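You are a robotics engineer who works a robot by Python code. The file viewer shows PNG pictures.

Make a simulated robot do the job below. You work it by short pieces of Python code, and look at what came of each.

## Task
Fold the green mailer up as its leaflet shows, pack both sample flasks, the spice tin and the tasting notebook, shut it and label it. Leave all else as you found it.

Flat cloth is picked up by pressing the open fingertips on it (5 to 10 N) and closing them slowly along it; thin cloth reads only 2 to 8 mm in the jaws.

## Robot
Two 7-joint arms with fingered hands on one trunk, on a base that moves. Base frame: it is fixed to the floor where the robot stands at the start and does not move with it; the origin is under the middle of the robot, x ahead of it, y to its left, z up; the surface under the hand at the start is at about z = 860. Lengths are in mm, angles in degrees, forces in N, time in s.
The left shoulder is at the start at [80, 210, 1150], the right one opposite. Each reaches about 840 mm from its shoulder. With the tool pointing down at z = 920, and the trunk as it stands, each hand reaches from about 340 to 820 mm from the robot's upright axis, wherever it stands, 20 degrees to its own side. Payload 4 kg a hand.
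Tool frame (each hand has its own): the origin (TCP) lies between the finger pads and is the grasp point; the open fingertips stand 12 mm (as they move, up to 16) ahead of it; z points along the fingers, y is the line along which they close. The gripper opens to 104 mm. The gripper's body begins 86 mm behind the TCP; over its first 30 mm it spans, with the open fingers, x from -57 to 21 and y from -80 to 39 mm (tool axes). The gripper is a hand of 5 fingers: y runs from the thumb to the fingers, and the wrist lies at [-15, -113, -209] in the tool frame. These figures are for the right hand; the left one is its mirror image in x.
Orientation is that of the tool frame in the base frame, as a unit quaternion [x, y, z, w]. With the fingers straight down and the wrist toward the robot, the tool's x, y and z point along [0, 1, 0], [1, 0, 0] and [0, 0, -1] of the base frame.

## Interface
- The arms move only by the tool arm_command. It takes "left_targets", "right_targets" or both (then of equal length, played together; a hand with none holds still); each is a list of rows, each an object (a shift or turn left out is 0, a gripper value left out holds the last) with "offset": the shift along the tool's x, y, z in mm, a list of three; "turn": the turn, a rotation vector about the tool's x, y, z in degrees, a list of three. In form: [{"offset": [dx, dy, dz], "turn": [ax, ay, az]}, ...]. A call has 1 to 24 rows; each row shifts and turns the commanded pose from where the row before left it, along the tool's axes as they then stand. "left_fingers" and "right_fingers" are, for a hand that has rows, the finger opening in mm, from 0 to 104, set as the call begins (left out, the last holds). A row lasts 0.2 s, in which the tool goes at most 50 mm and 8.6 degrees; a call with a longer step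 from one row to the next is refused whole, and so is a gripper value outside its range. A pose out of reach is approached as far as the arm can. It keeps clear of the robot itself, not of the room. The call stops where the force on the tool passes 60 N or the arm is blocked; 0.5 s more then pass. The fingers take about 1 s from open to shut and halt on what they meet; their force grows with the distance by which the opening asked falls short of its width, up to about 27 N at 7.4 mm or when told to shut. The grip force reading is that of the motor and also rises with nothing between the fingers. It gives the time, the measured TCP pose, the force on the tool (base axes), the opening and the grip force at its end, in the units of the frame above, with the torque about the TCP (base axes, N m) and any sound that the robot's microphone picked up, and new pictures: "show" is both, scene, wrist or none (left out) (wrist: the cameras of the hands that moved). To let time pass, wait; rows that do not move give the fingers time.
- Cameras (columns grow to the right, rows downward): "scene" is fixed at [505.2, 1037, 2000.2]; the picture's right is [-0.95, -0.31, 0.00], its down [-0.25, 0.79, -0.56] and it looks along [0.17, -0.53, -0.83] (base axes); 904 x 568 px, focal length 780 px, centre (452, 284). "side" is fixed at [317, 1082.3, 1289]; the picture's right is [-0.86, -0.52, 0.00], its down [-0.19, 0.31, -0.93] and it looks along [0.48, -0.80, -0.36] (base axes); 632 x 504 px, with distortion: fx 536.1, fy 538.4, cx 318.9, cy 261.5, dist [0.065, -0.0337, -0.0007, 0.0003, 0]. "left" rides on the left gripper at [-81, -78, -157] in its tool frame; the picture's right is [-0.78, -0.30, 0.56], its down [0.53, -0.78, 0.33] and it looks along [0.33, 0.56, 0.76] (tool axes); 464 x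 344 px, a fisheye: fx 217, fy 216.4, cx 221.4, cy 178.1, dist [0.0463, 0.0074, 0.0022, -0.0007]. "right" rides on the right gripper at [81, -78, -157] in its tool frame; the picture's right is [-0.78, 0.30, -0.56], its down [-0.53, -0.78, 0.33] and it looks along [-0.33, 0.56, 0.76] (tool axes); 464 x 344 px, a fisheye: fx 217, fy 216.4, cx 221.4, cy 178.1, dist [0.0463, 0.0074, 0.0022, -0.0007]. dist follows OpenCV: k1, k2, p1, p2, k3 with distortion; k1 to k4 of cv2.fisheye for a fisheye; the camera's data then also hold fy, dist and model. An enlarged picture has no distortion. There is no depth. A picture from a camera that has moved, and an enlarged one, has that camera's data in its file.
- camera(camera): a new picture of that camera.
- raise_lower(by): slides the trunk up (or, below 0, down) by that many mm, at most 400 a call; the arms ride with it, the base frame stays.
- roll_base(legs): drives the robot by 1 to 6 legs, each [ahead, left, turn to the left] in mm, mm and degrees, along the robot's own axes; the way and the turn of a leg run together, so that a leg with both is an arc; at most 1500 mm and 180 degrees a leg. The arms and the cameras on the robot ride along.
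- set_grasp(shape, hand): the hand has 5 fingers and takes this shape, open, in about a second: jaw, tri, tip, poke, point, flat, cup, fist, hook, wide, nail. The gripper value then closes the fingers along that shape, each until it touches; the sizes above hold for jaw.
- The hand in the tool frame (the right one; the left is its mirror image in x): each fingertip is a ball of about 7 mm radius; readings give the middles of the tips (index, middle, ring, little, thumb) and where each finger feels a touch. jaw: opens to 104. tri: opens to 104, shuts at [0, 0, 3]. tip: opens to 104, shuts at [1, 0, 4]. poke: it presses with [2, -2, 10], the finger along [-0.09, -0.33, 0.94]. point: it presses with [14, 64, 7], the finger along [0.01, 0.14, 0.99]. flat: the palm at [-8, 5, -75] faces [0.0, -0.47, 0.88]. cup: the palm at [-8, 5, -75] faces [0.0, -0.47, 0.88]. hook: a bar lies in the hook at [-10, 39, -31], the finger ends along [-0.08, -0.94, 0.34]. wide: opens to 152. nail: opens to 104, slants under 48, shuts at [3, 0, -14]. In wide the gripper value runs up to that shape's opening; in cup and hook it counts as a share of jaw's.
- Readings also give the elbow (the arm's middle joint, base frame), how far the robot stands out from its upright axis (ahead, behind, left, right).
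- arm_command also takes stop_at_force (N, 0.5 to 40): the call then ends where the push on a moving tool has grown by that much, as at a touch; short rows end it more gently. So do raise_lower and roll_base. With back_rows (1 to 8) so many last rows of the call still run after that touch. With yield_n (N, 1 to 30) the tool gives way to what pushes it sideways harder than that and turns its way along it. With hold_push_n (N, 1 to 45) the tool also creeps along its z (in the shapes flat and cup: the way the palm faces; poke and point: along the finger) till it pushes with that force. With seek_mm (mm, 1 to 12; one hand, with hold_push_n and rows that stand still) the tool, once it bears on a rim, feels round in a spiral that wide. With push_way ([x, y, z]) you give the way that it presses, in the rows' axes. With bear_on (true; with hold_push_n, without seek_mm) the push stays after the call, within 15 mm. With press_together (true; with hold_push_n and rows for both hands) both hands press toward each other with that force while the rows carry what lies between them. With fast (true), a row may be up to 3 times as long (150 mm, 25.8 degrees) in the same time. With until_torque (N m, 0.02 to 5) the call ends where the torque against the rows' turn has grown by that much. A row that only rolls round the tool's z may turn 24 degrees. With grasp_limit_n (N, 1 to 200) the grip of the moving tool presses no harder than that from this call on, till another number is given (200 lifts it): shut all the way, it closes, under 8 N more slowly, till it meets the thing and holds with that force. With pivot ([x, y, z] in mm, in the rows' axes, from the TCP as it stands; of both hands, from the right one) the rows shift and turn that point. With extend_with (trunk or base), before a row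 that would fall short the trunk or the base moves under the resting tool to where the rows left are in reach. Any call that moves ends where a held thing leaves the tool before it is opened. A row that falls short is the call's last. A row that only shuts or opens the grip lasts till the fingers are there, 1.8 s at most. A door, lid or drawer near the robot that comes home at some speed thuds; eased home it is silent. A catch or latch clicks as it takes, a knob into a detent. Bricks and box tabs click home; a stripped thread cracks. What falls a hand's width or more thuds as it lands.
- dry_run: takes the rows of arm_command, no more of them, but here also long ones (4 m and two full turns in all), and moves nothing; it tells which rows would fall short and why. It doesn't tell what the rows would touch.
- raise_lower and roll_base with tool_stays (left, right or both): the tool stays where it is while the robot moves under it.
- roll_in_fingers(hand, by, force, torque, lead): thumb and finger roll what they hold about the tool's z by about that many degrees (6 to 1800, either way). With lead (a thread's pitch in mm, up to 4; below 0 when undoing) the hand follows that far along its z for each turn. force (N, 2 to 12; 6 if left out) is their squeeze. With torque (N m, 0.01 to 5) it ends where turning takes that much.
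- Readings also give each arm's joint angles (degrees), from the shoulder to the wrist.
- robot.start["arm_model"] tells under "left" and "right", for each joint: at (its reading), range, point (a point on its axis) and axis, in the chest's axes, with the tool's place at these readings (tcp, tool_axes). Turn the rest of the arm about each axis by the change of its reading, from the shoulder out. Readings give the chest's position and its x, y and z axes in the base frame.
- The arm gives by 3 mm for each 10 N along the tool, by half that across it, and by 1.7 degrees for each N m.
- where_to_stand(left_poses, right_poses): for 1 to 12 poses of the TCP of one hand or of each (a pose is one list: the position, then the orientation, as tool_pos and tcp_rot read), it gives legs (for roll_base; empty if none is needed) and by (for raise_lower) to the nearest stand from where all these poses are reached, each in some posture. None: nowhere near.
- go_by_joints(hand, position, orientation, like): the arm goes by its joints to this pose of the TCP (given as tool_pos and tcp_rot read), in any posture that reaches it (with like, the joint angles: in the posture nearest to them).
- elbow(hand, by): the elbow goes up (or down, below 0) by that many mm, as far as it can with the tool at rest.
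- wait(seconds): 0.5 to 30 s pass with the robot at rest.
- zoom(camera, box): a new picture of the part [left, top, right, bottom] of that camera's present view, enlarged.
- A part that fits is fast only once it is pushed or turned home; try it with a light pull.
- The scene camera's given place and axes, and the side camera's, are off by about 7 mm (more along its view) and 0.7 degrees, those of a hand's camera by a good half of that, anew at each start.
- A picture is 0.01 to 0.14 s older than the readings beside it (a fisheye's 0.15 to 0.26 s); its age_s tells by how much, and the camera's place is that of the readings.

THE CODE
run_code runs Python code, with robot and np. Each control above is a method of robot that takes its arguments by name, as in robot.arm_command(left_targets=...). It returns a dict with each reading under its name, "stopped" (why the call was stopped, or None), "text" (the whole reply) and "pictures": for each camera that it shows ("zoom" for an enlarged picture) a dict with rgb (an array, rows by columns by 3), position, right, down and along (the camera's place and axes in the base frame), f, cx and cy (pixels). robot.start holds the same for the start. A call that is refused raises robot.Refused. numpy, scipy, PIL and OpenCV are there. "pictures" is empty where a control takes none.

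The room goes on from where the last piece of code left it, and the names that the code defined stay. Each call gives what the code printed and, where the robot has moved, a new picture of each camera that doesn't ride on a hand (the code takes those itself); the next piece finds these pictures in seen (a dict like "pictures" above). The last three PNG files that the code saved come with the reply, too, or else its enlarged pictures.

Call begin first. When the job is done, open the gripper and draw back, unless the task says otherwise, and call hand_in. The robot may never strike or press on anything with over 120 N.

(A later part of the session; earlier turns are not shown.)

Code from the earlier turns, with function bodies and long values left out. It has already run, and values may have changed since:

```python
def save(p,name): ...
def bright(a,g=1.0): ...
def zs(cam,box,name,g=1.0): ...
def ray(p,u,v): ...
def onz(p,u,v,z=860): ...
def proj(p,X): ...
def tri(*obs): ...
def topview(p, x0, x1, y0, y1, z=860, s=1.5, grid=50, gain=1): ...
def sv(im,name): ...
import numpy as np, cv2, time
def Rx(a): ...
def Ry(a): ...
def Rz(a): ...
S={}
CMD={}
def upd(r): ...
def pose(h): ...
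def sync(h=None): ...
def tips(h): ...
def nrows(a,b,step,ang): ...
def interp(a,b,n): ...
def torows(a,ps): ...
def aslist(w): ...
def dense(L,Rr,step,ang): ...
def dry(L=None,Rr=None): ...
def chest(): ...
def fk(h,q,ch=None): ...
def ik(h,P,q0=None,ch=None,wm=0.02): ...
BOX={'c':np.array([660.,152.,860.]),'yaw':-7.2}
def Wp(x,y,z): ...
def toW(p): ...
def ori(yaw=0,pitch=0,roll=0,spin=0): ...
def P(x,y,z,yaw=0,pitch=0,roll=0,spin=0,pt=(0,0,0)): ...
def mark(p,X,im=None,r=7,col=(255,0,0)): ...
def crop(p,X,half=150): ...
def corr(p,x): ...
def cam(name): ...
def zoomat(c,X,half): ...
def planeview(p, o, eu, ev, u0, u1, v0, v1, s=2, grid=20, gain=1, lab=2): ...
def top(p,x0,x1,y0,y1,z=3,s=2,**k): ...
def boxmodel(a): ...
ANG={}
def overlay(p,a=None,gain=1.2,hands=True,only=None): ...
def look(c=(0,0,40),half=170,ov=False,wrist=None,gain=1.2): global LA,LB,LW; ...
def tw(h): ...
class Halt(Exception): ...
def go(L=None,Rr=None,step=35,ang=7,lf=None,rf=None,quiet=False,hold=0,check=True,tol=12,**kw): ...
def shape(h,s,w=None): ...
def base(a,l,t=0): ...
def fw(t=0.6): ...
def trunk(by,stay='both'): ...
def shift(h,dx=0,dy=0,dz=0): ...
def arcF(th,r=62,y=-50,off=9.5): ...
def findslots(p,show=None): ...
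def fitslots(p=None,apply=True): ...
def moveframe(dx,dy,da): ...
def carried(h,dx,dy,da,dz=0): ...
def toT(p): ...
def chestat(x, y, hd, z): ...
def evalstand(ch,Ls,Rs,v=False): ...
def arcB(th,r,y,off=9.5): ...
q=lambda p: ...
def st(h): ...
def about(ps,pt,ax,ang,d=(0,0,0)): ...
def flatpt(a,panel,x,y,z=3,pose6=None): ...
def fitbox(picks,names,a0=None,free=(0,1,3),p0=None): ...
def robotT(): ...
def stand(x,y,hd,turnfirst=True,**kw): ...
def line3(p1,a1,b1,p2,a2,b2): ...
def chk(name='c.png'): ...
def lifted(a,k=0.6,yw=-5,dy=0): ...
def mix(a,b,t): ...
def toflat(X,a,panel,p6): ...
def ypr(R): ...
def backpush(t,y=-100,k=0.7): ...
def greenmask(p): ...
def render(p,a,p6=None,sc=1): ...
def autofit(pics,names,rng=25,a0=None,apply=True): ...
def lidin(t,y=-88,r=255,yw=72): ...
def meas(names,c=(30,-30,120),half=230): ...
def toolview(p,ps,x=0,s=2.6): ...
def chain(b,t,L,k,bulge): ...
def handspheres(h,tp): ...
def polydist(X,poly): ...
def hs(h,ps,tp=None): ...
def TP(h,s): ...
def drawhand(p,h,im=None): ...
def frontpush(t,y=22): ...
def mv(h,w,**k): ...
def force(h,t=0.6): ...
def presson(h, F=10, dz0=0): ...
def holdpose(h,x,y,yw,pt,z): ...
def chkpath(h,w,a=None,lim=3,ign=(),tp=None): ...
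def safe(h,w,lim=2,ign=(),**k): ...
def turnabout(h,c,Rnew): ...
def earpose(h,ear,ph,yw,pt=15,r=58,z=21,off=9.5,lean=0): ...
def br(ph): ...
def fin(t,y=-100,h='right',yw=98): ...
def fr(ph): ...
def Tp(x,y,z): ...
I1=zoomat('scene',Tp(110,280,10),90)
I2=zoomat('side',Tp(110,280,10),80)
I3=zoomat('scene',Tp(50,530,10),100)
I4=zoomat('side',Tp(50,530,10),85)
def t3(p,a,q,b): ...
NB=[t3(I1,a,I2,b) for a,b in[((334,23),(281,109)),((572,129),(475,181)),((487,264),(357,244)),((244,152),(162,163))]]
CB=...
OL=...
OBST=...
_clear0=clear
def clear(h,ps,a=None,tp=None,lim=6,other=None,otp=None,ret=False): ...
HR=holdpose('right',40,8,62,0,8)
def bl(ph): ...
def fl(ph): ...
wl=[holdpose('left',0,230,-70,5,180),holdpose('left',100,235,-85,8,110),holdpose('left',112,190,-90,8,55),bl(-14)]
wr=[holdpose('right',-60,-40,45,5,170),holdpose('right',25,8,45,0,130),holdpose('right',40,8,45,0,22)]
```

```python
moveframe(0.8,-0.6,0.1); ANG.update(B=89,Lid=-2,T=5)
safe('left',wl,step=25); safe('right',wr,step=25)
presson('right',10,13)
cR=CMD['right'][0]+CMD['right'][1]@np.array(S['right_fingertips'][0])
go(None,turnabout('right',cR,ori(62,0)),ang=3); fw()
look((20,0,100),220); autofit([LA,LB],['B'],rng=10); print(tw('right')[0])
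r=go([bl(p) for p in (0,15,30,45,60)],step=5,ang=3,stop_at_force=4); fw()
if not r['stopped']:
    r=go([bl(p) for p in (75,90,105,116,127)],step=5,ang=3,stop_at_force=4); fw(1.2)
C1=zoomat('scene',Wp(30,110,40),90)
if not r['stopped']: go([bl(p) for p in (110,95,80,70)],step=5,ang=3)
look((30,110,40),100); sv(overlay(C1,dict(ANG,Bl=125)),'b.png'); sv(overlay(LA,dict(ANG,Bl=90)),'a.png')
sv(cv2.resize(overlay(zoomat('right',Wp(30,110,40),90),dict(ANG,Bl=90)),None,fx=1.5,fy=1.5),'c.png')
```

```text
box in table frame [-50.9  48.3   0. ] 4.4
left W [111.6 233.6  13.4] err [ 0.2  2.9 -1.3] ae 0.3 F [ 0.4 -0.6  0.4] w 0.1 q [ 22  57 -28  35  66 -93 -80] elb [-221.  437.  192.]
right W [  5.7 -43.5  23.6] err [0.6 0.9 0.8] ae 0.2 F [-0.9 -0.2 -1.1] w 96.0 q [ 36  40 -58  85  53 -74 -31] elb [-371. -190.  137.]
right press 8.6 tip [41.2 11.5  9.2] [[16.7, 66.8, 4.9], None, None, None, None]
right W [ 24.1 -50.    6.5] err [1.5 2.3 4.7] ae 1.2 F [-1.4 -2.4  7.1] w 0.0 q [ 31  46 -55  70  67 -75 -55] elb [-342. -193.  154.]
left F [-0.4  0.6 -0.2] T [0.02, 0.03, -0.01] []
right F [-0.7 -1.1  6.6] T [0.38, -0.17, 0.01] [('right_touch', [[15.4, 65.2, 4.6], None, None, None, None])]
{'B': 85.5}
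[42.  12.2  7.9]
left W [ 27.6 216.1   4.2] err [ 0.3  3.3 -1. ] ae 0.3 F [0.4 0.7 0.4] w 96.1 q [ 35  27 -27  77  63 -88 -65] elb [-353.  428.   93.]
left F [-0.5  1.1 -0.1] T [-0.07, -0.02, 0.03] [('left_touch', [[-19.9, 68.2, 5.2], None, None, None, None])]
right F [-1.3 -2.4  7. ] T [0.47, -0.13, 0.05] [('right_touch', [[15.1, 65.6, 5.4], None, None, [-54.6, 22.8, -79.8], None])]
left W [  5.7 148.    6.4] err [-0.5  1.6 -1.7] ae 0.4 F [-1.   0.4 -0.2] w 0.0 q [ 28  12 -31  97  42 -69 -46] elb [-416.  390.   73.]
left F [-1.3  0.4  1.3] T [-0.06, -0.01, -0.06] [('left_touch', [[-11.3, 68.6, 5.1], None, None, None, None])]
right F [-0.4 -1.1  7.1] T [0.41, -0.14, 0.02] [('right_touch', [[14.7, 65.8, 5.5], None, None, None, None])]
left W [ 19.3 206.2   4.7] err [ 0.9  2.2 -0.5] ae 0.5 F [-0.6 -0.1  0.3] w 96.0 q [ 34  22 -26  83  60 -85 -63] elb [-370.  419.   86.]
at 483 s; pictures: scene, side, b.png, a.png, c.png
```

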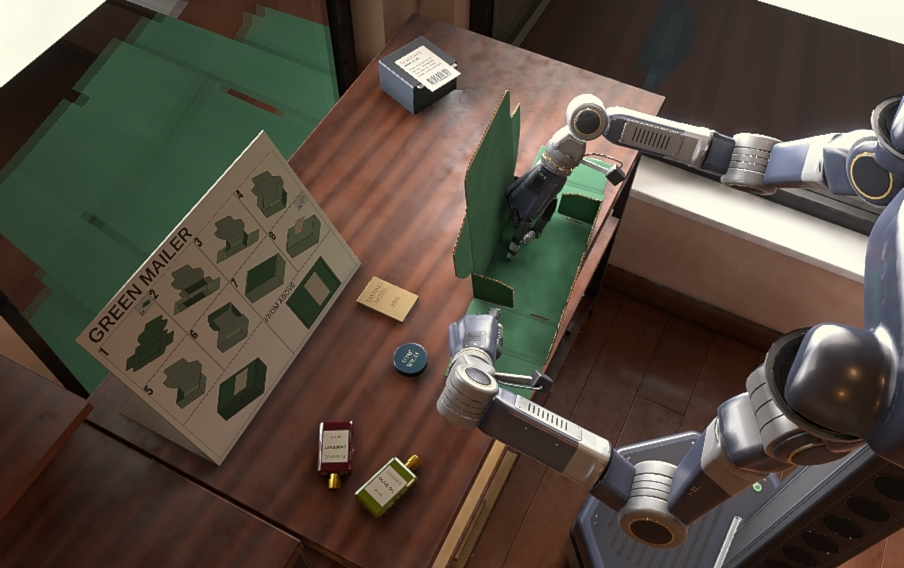

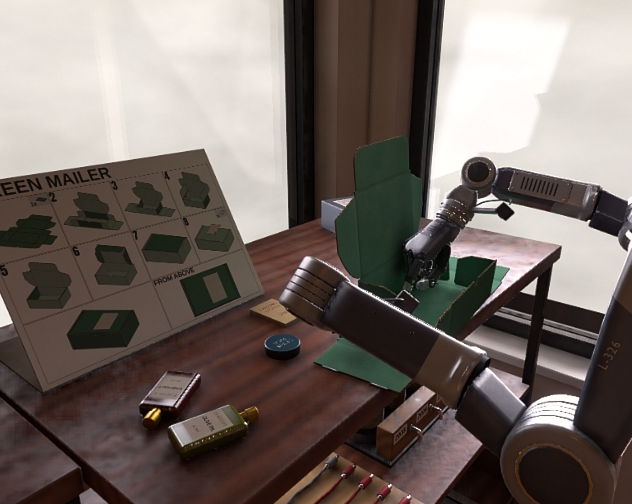

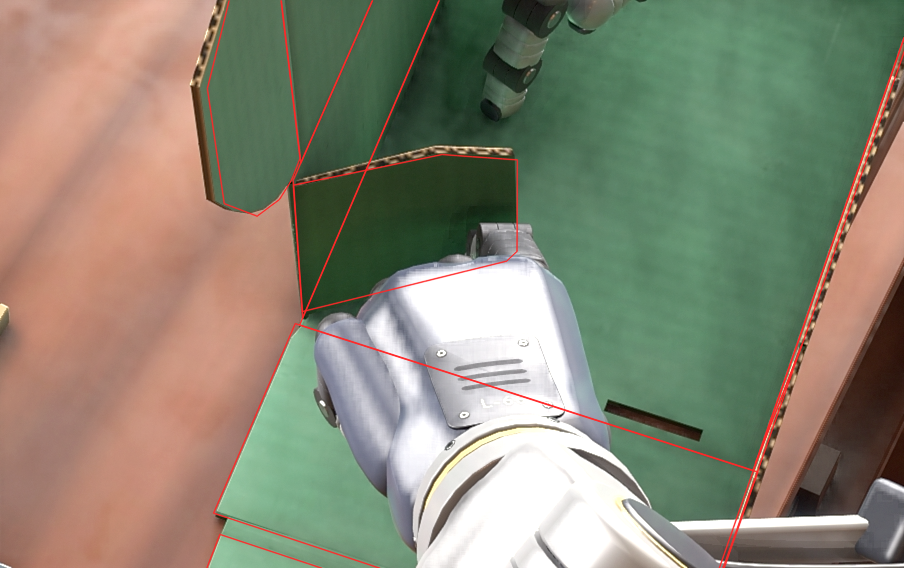

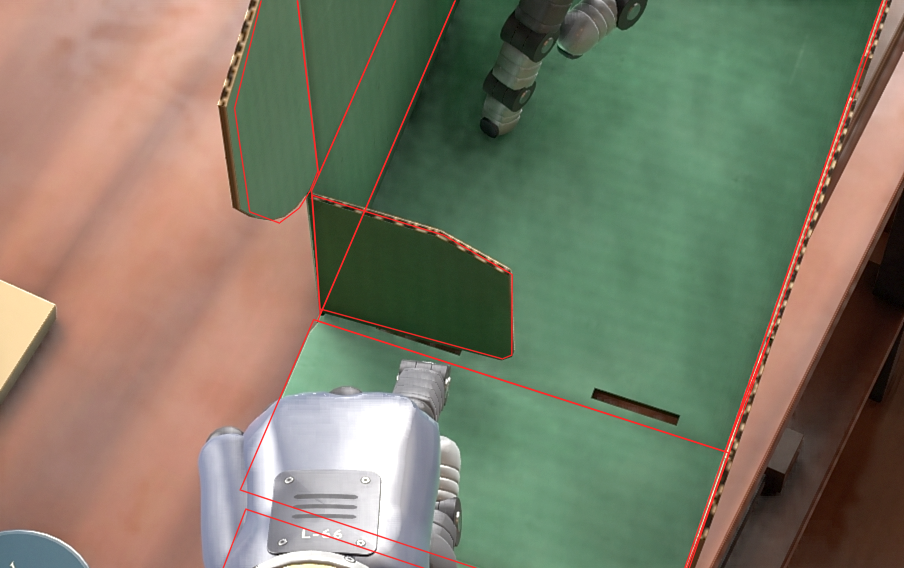

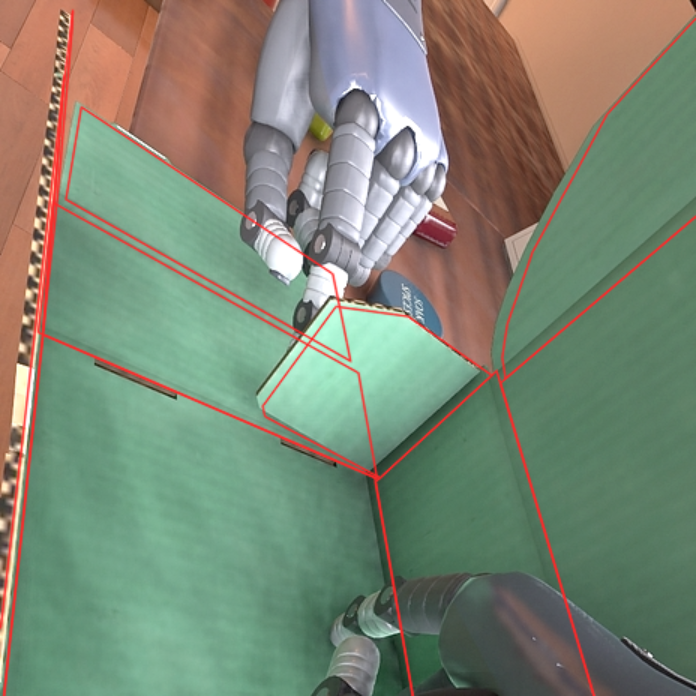

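```python
ANG.update(Bl=90,Dl=0)
w=[holdpose('left',15,170,-70,8,60),holdpose('left',-20,215,-65,10,95),holdpose('left',-105,215,-60,12,95),holdpose('left',-108,182,-60,12,60),fl(-14)]
print(dry(w+[fl(p) for p in (30,60,90,125)])[:300])
safe('left',w,step=25)
r=go([fl(p) for p in (0,15,30,45,60)],step=5,ang=3,stop_at_force=4); fw()
if not r['stopped']:
    r=go([fl(p) for p in (75,90,105,116,127)],step=5,ang=3,stop_at_force=4); fw(1.2)
if not r['stopped']: go([fl(p) for p in (110,95,80,70)],step=5,ang=3)
ANG['Fl']=90
look((-10,110,40),110); sv(overlay(LA),'a.png')
sv(cv2.resize(overlay(zoomat('right',Wp(-10,110,40),110)),None,fx=1.5,fy=1.5),'b.png')
```

```text
every row is in reach
left fingertips at the last pose, as now bent (base frame): [[582.0, 306.0, 881.0], [605.0, 390.0, 916.0], [620.0, 395.0, 919.0], [632.0, 397.0, 923.0], [577.0, 344.0, 899.0]]
left W [-116.2  230.7    7.6] err [ 0.8  2.5 -1.1] ae 0.3 F [-0.1 -0.2 -0.2] w 96.0 q [ 49 -20 -24 122  40 -85 -76] elb [-545.  295.   93.]
left W [-36.7 214.5   1.9] err [-0.4  1.9 -2.2] ae 0.1 F [0.  1.1 0.7] w 96.0 q [ 44   8 -29  99  55 -87 -70] elb [-444.  387.   73.]
left F [ 0.1  0.9 -0.3] T [0.01, 0.0, -0.02] [('left_touch', [[-9.8, 68.5, 5.8], None, None, None, None])]
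right F [-0.2 -0.8  7.6] T [0.47, -0.17, 0.02] [('right_touch', [[16.2, 65.1, 5.2], None, None, None, None])]
left W [-17.5 150.2   4.2] err [-0.4  2.2 -0.2] ae 0.4 F [-0.1  1.2  0.2] w 96.0 q [ 32  22 -34  85  63 -85 -66] elb [-371.  415.   87.]
left F [ 0.7  1.1 -0.1] T [-0.03, 0.01, 0.0] [('left_touch', [[-18.0, 68.1, 4.5], None, None, None, None])]
right F [ 0.3 -0.4  7.5] T [0.43, -0.19, -0.05] [('right_touch', [[15.3, 65.1, 5.4], None, None, [-54.7, 23.0, -80.1], None])]
left W [-30.4 205.8   2.5] err [-1.9  1.5 -1.4] ae 0.3 F [-0.2  0.5  0.6] w 0.0 q [ 41  10 -29  96  57 -86 -69] elb [-427.  392.   73.]
at 500 s; pictures: scene, side, a.png, b.png
```

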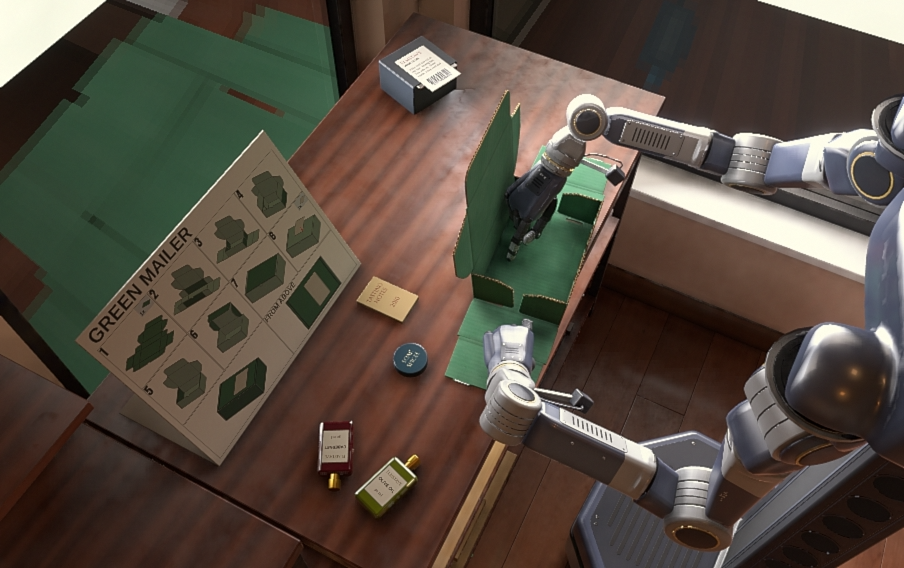

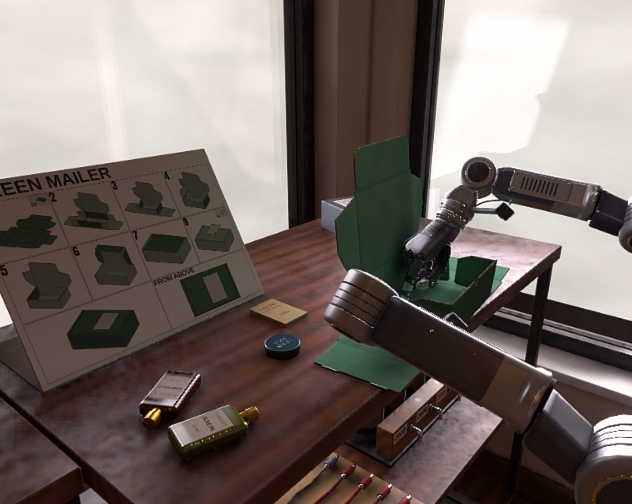

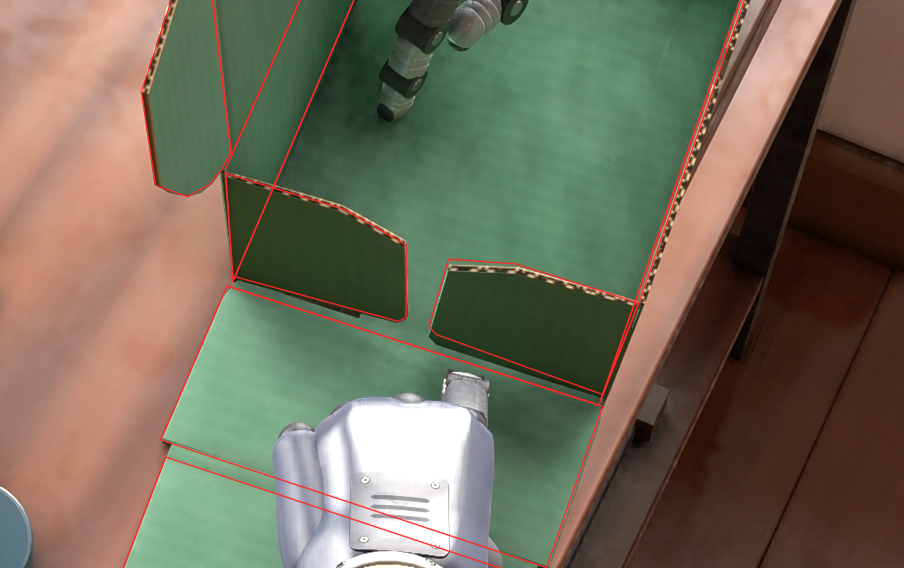

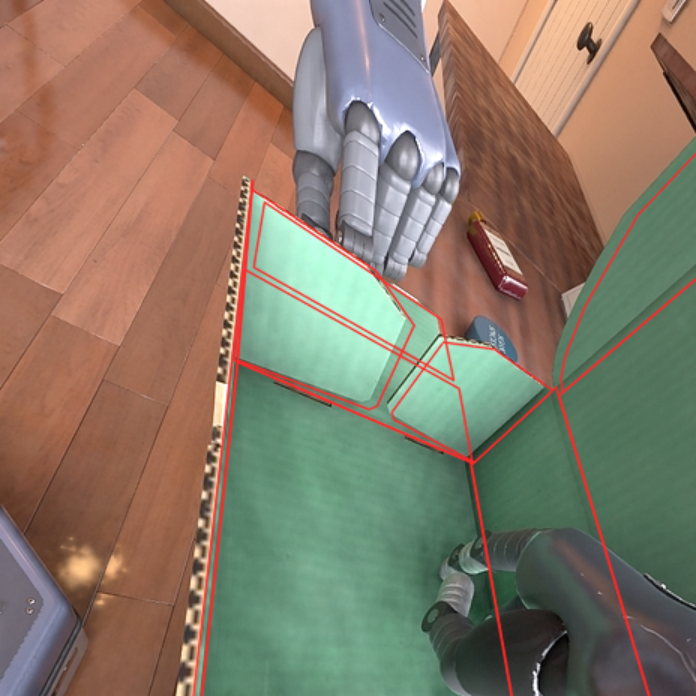

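```python
safe('left',[holdpose('left',-30,170,-72,12,60),holdpose('left',-60,220,-45,12,150)],step=25)
go(None,turnabout('right',cR,ori(50,0)),ang=4,quiet=True)
go(None,shift('right',-8,0,30),step=10,quiet=True)
safe('right',[holdpose('right',15,8,45,0,120),holdpose('right',-10,0,40,3,150)])
stand(-675,130,0)
fitslots()
look((0,50,100),220); autofit([LA,LB],['B','Lid'],rng=8);sv(overlay(LA),'a.png');sv(overlay(LB),'b.png')
sv(top(zoomat('scene',Wp(-50,200,0),110),-120,40,90,300,0,4,grid=10),'c.png')
```

```text
left W [-95.4 278.1 136.4] err [-2.2  6.  -1.6] ae 0.6 F [0.2 0.1 0.3] w 0.0 q [  48    7  -22  134   45 -104  -33] elb [-446.  381.   73.]
right W [-48.3 -47.  147.3] err [ 0.2  2.8 -0.3] ae 0.3 F [ 0.5 -0.7  0.3] w 95.9 q [ 41  46 -52 107  57 -89 -14] elb [-370. -214.  155.]
None [-675.3  131.5    0. ]
left W [-230.6  294.1  135.8] err [0. 0. 0.] ae 0.0 F [ 0.7  0.5 -0.4] w 0.0 q [  47    7  -22  134   45 -104  -33] elb [-587.  360.   72.]
right W [-150.8  -21.4  146.8] err [0. 0. 0.] ae 0.0 F [-0.1 -0.   0.1] w 95.9 q [ 41  46 -52 107  57 -90 -13] elb [-448. -229.  155.]
slots [[  38.8 -111.8]
 [ -42.3 -111.3]]
shift [-1.1  0.6 -0.4] res [-0.1  0.   0.1 -0. ]
box in table frame [-52.   48.9   0. ] 4.1
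{'B': 91.0, 'Lid': -3.0}
at 508 s; pictures: scene, side, a.png, b.png, c.png
```

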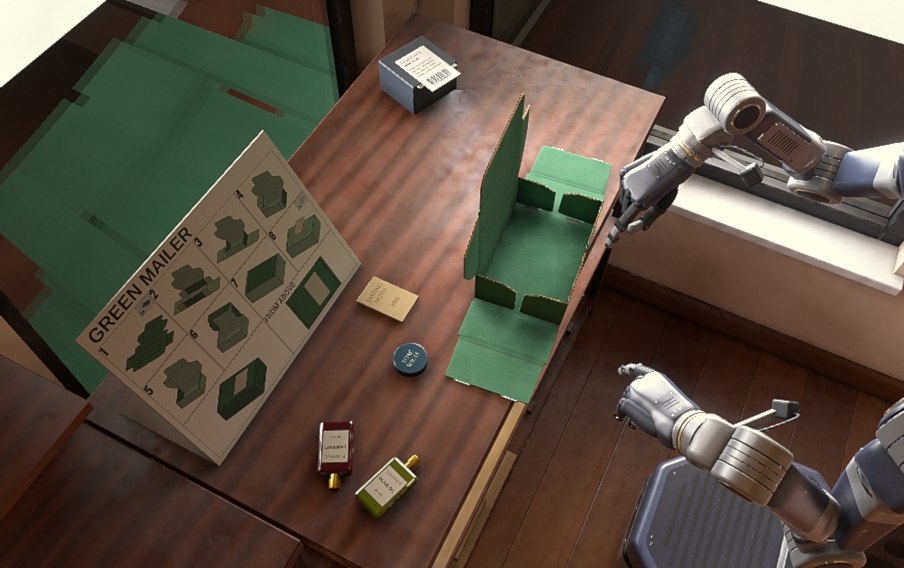

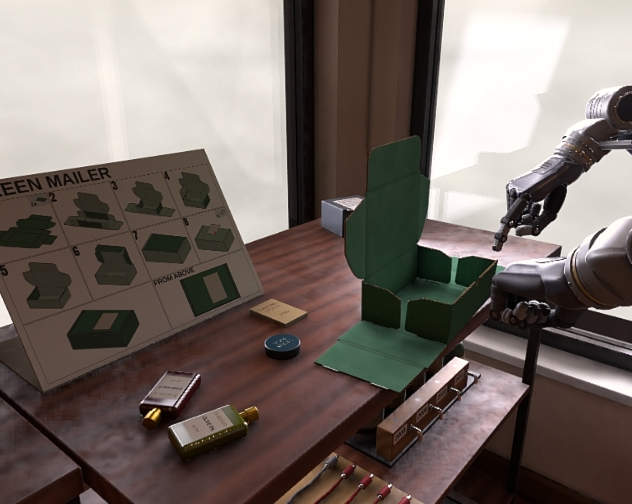

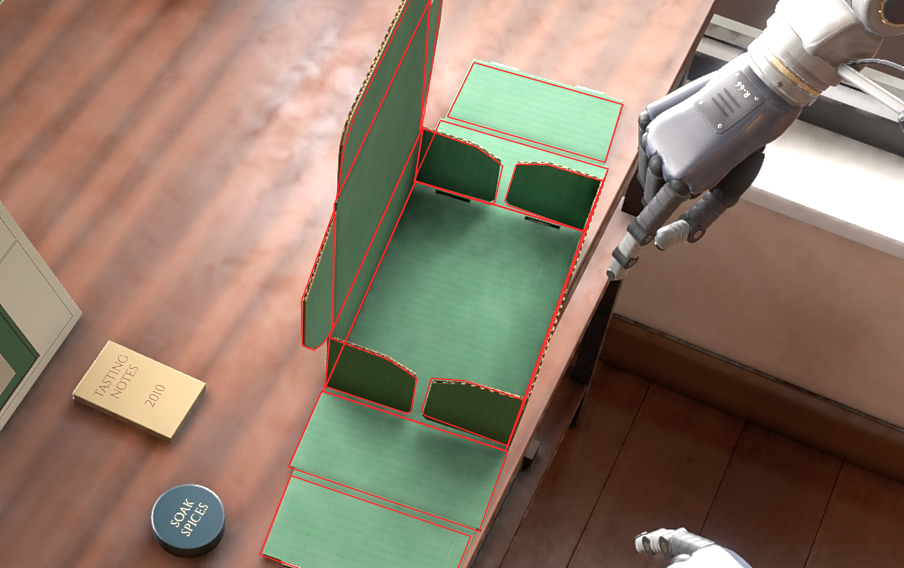

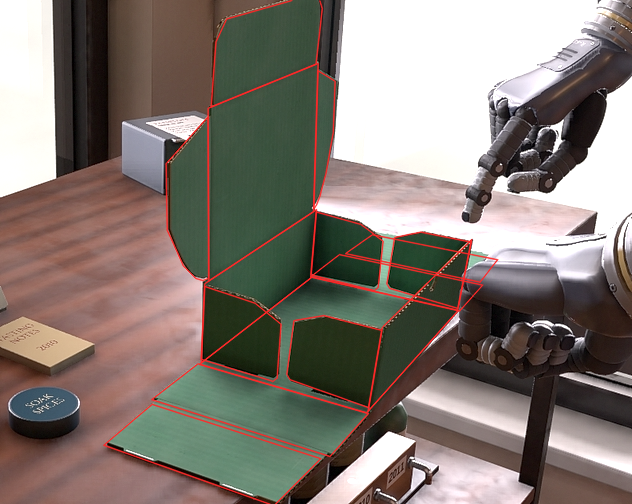

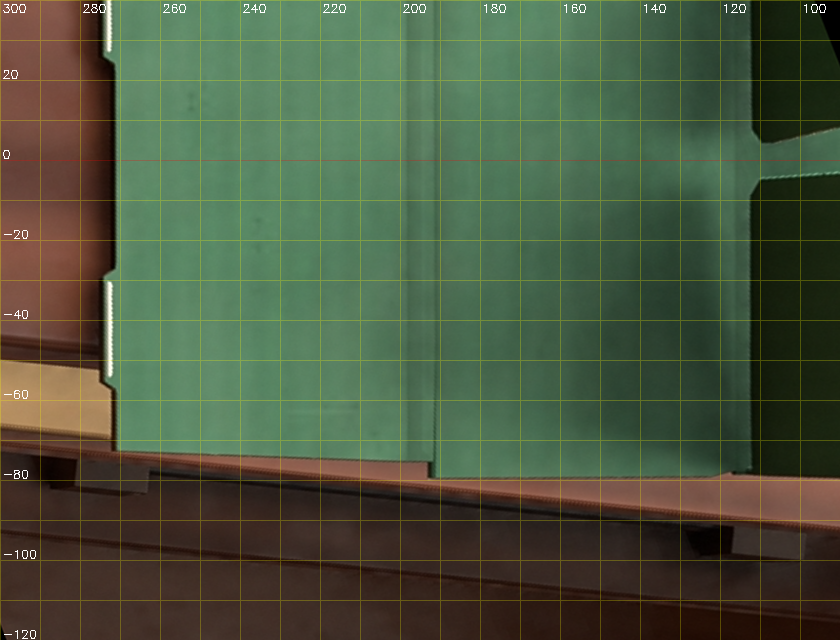

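```python
ANG.update(B=90,Lid=-2,T=4,Dr=-8)
def arcS(s,th,r=65,x=0,off=9.5):
    t=np.radians(th); return (x, s*(118+r*np.cos(t)+off*np.sin(t)), 1.5+r*np.sin(t)-off*np.cos(t))
def sideup(h,th):
    s=1 if h=='left' else -1; f=lambda v:float(np.interp(th,[-8,0,18,35,60,90],v))
    return P(*arcS(s,th,64,f([-68,-68,-67,-58,-52,-50])),-s*f([12,12,12,18,28,38]),f([55,55,55,52,42,30]),pt=TP(h,'point')[0])
HR=holdpose('right',-5,45,55,0,8); print(clear('right',HR,lim=12))
for th in(-8,0,10,18,35,60,90): print(th,clear('left',sideup('left',th),dict(ANG,Ol=max(th,0)),other=HR,lim=8))
wl=[holdpose('left',-130,195,-20,35,60),holdpose('left',-105,190,-12,55,-17),sideup('left',-8)]
wr=[holdpose('right',-20,40,50,0,130),holdpose('right',-5,45,55,0,22)]
print(chkpath('left',wl),chkpath('right',wr))
print(dry(wl+[sideup('left',p) for p in (18,35,60,90)])[:300]); print(dry(None,wr+[HR])[:300])
```

```text
idx3-base:-1 idx3-table:2
-8 idx2-Ol:-4 idx3-Ol:-4 idx3-table:4
0 idx3-Ol:-9 idx2-Ol:-6 idx3-table:4 idx2-Il:8 idx3-Il:8
10 idx3-Ol:-8 idx2-Ol:-6 idx3-table:5 idx2-Il:6 idx3-Il:6
18 idx3-Ol:-8 idx2-Ol:-7 idx2-Il:4 idx3-Il:4
35 idx2-Ol:-8 idx3-Ol:-8 idx2-Il:-5 idx3-Il:-1 idx1-Il:6 idx1-Ol:7
60 idx2-Il:-3 idx1-Il:-3 idx2-Ol:-3 idx3-Ol:-3 idx3-Il:-2
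90 idx3-Ol:0 idx3-Fl:3 idx2-Il:4 idx3-Il:4 idx2-Ol:4
[(-3.6, 'idx2', 'Ol', '24/25'), (-3.6, 'idx3', 'Ol', '24/25')] []
every row is in reach
left fingertips at the last pose, as now bent (base frame): [[557.0, 347.0, 927.0], [506.0, 424.0, 942.0], [512.0, 438.0, 944.0], [518.0, 449.0, 948.0], [524.0, 371.0, 934.0]]
every row is in reach
right fingertips at the last pose, as now bent (base frame): [[597.0, 262.0, 869.0], [572.0, 192.0, 926.0], [582.0, 181.0, 932.0], [592.0, 174.0, 936.0], [575.0, 239.0, 896.0]]
at 508 s; pictures: scene, side
```

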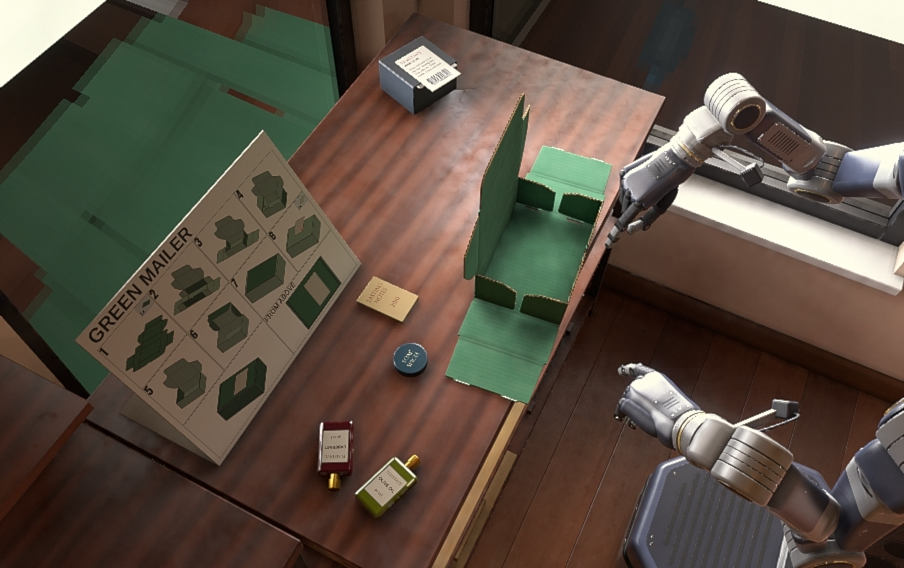

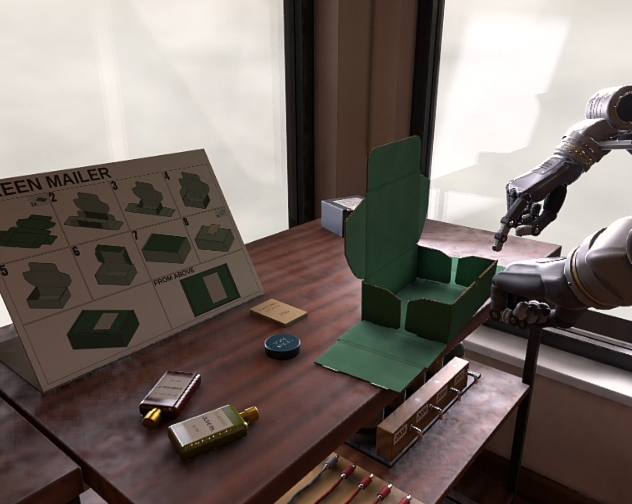

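```python
safe('right',wr,step=25); presson('right',12,13)
wl=[holdpose('left',-130,195,-20,35,60),holdpose('left',-105,185,-12,55,-22),sideup('left',-13)]
safe('left',wl,step=20,lim=0)
r=go([sideup('left',p) for p in (-5,5,18,26,35)],step=4,ang=2,stop_at_force=7); fw()
look((-20,150,40),140); sv(overlay(LA,dict(ANG,Ol=45)),'a.png');sv(overlay(LB,dict(ANG,Ol=45)),'b.png')
```

```text
right W [-29.2 -12.7  23.9] err [0.1 0.3 1.1] ae 0.3 F [-0.2 -0.7 -0.3] w 95.9 q [ 25  50 -52  64  61 -70 -40] elb [-399. -188.  172.]
right press 13.4 tip [-5.6 48.7 10.2] [[16.2, 66.7, 4.5], None, None, None, None]
left W [-102.7  200.   -71.2] err [-2.3  1.2  0.9] ae 0.1 F [-0.2 -0.4 -0.7] w 0.0 q [-47 -12  23  72  32  34 -23] elb [-653.  392.   84.]
left W [-91.6 204.2 -16.2] err [-1.1  3.7  1.3] ae 0.4 F [-0.4  0.6 -1.3] w 96.1 q [-53 -15  33  86  26  16 -16] elb [-656.  407.   86.]
left F [-0.3  0.6 -1.5] T [0.01, 0.01, -0.04] [('left_touch', [[-17.8, 63.6, -22.9], None, None, None, None])]
right F [-2.  -0.4 12.9] T [0.82, -0.32, 0.08] [('right_touch', [[16.4, 67.3, 5.8], None, None, None, None])]
at 527 s; pictures: scene, side, a.png, b.png
```

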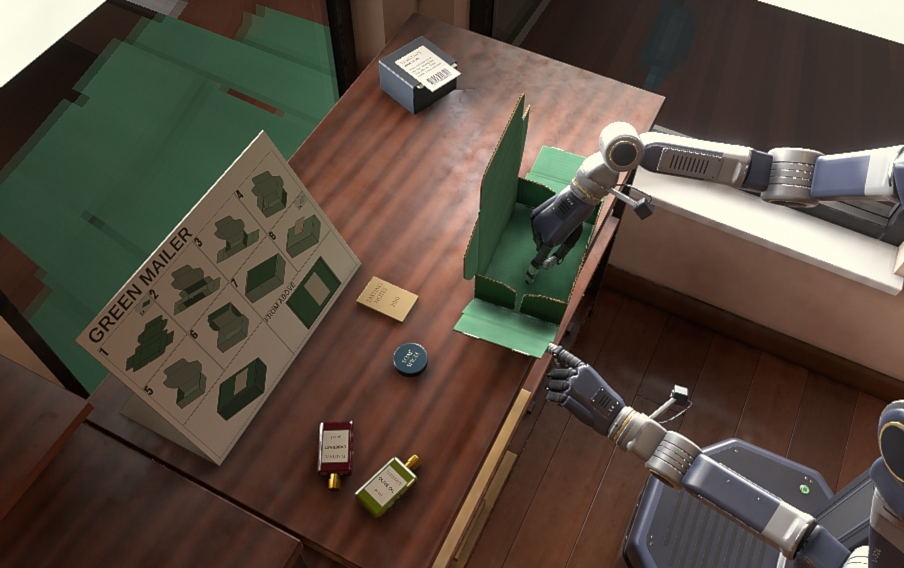

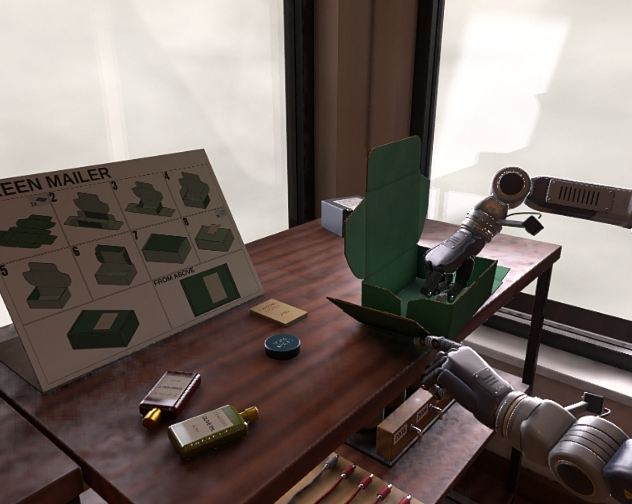

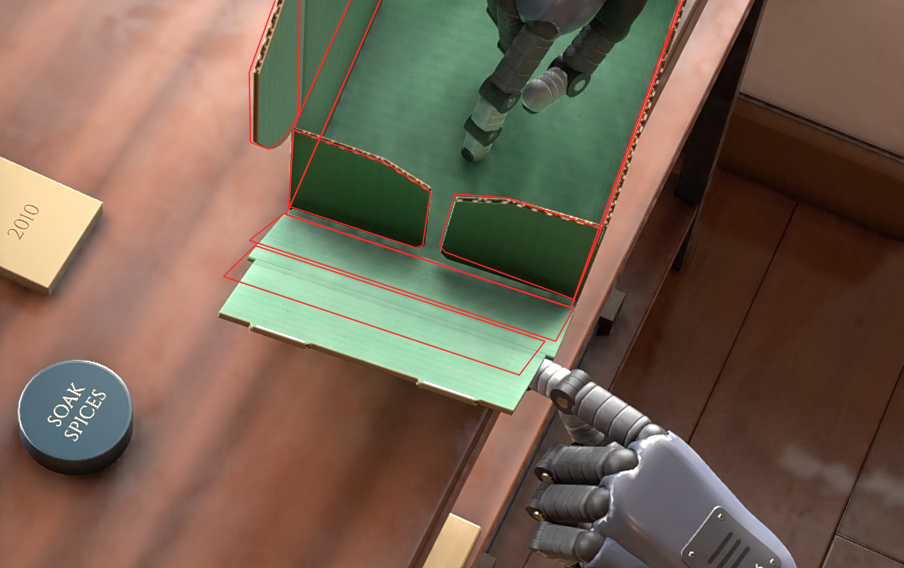

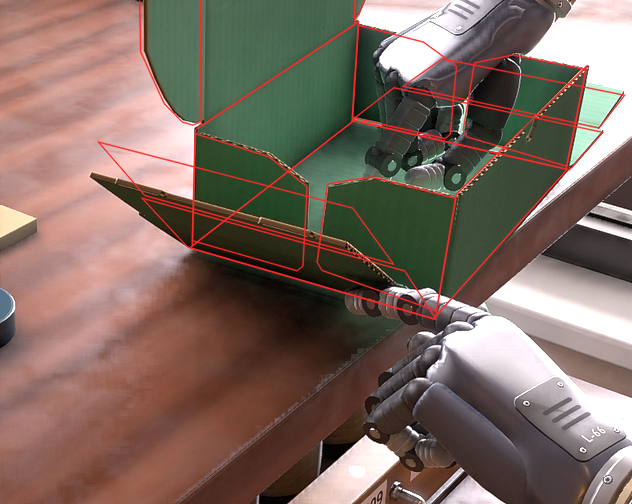

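```python
r=go([sideup('left',p) for p in (48,60,75,86,93)],step=4,ang=2,stop_at_force=5); fw(1.5)
look((-20,130,60),140); sv(np.hstack([overlay(LB,dict(ANG,Ol=90)),overlay(LA,dict(ANG,Ol=90))[:504]]),'c.png')
go([sideup('left',p) for p in (80,65,50)],step=4,ang=2)
go(shift('left',-50,15,-5),step=10)
look((-20,130,60),140); autofit([LA,LB],['Ol','Il'],a0=dict(ANG,Ol=62)); sv(overlay(LA),'a.png');sv(overlay(LB),'b.png')
```

```text
left W [-84.6 171.2  36.5] err [-0.6  3.4  0.6] ae 0.5 F [-1.4  3.  -0.7] w 96.2 q [-61   8  66 100  40 -53 -51] elb [-593.  304.   73.]
left F [-0.9  3.9 -0.6] T [-0.03, 0.01, 0.04] [('left_touch', [[-17.8, 67.7, 4.7], None, None, None, None])]
right F [-1.4 -1.  13.4] T [0.86, -0.32, 0.08] [('right_touch', [[15.7, 65.6, 5.2], None, None, None, None])]
left W [-88.6 198.7   1.8] err [-0.   2.4  1.1] ae 0.5 F [ 0.1 -0.2  0.5] w 96.2 q [-76 -21  52  93  66   4 -49] elb [-637.  454.   98.]
left W [-138.3  214.9   -5. ] err [ 0.2  3.7 -0.7] ae 0.3 F [-0.8 -0.3  0.1] w 96.2 q [-68 -32  37  99  67  13 -46] elb [-670.  495.  124.]
{'Ol': 94.0, 'Il': -7.0}
at 539 s; pictures: scene, side, c.png, a.png, b.png
```

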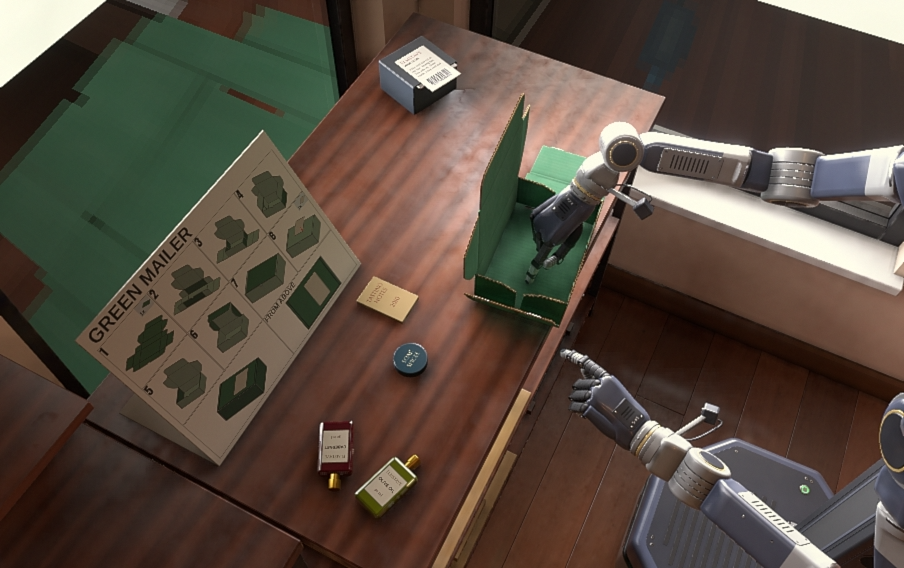

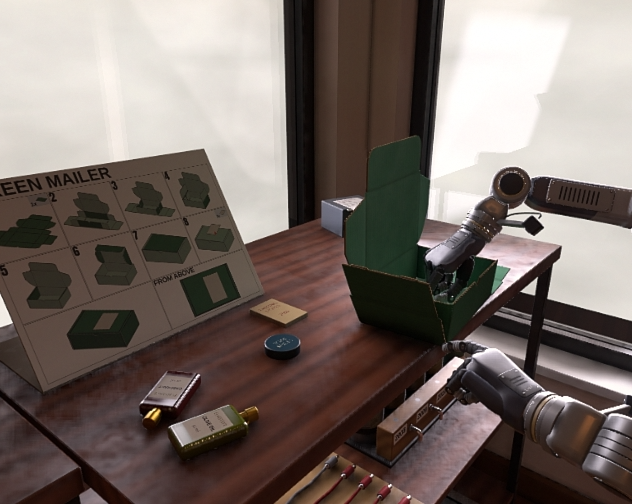

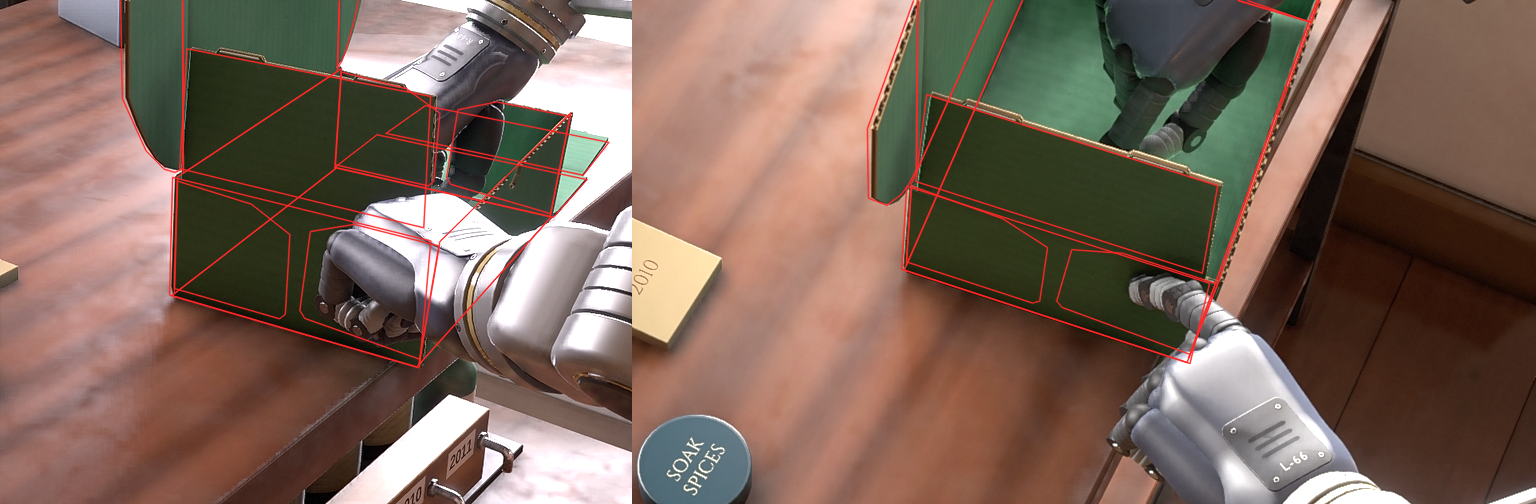

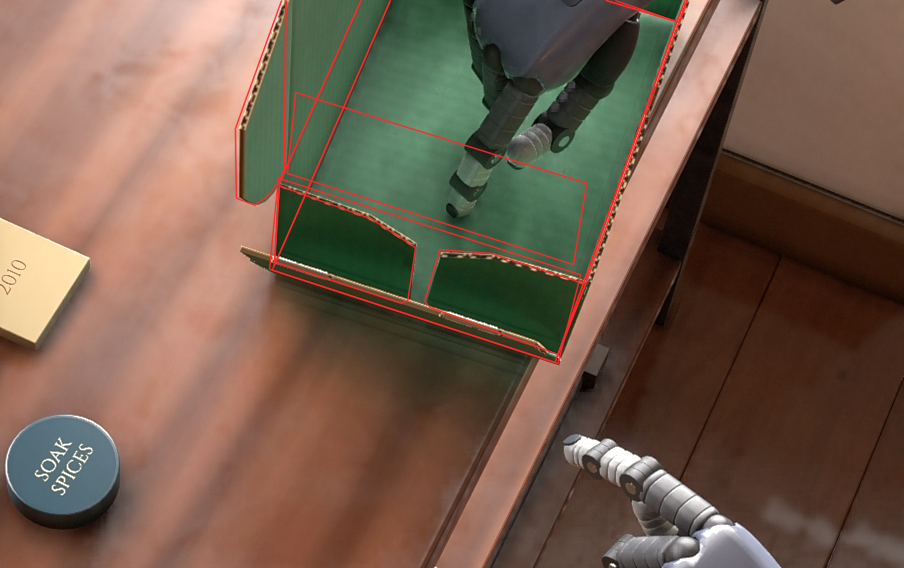

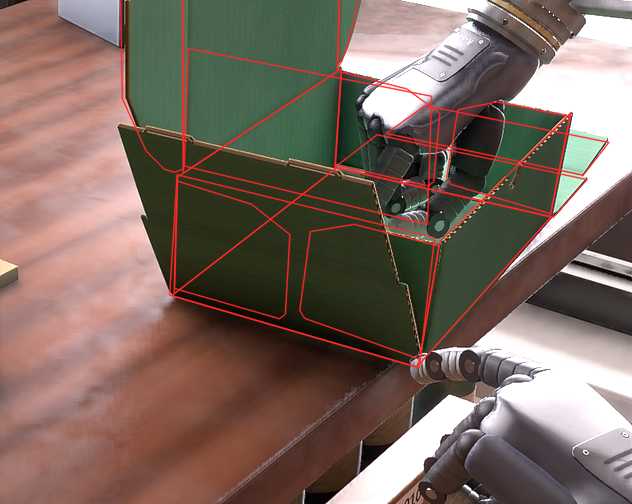

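```python
a,_=fitbox([(LB,118,125,'Il',71,273.5),(LB,373,181,'Il',-71,273.5),(LA,241,247,'Il',71,273.5),(LB,408,285,'Ol',-78,194)],['Ol','Il'],a0=dict(ANG,Ol=57,Il=0),free=())
ANG.update(Ol=a['Ol'],Il=a['Il'])
go(holdpose('left',-150,200,-25,25,140),quiet=True)
go(None,shift('right',0,0,25),step=10,quiet=True)
w=[holdpose('right',-10,30,50,0,115),holdpose('right',-10,-100,35,5,135),holdpose('right',40,-215,20,10,90),holdpose('right',98,-215,15,10,20)]
safe('right',w,step=25)
go(None,holdpose('right',98,-215,15,10,7),step=2.5,hold=1); fw(); print(tw('right')[0])
```

```text
{'Ol': 61.1, 'Il': -1.1} pose [0. 0. 0. 0. 0. 0.] res [-1.8 -1.3 -2.5 -0.1 -2.2 -1.6 -2.8 -1.4]
right W [  42.3 -244.4    9.7] err [-0.5 -0.7 -0.4] ae 0.3 F [0.4 0.6 0.4] w 96.0 q [ 38  51 -41  50  55 -51 -35] elb [-429. -225.  170.]
right W [  41.6 -243.5   -2.6] err [-1.3  0.2  0.3] ae 0.3 F [0.1 0.3 0. ] w 96.0 q [ 37  50 -41  49  56 -50 -36] elb [-430. -221.  170.]
left F [-0.3  0.1 -0.1] T [0.03, -0.03, -0.01] []
right F [ 0.  -0.2  0.1] T [0.03, 0.0, 0.0] []
[  97.3 -214.1    7.6]
at 549 s; pictures: scene, side
```

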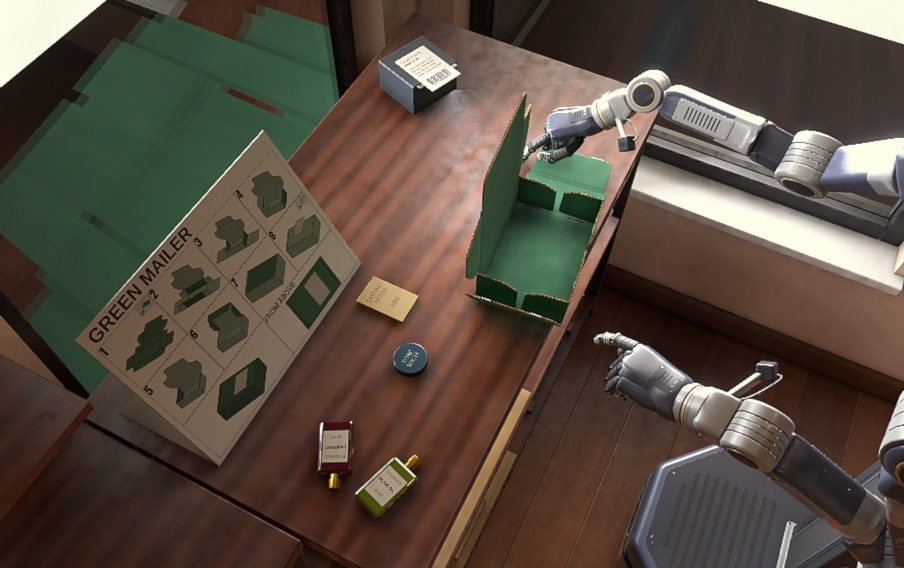

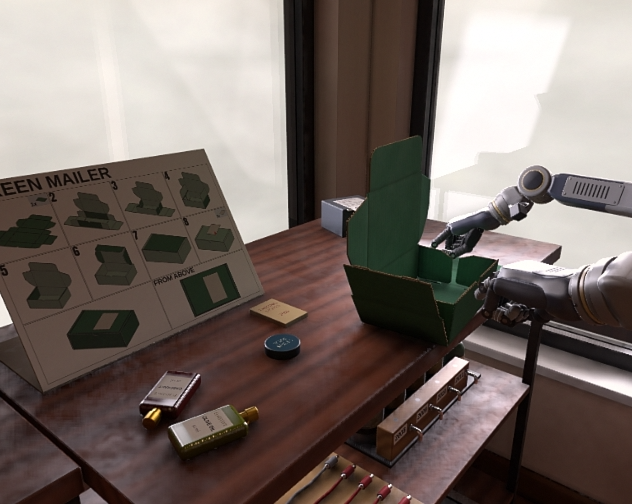

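```python
import inspect
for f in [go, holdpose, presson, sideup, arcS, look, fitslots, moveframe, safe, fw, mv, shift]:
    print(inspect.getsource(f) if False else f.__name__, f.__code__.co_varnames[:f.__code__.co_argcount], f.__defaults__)
print(ANG)
print(tw('right'), tw('left'))
look((0,-40,30),300)
```

```text
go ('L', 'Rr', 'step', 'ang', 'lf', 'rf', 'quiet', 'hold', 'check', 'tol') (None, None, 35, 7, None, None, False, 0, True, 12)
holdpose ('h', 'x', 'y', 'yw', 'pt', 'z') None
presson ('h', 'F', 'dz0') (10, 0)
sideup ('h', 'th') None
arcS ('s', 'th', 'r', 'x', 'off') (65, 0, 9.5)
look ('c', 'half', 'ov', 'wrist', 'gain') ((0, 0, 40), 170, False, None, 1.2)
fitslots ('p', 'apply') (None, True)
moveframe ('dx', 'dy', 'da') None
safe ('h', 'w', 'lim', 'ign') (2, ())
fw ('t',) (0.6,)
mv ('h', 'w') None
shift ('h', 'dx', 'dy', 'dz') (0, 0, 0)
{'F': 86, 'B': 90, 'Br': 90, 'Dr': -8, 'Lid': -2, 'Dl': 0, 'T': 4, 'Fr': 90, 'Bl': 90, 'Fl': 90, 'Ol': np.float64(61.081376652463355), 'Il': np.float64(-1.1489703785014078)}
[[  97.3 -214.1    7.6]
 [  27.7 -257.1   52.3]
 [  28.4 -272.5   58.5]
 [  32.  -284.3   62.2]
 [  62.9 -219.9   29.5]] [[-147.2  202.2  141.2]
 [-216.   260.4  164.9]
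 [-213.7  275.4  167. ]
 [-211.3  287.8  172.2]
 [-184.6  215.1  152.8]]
at 549 s; pictures: a.png, b.png
```

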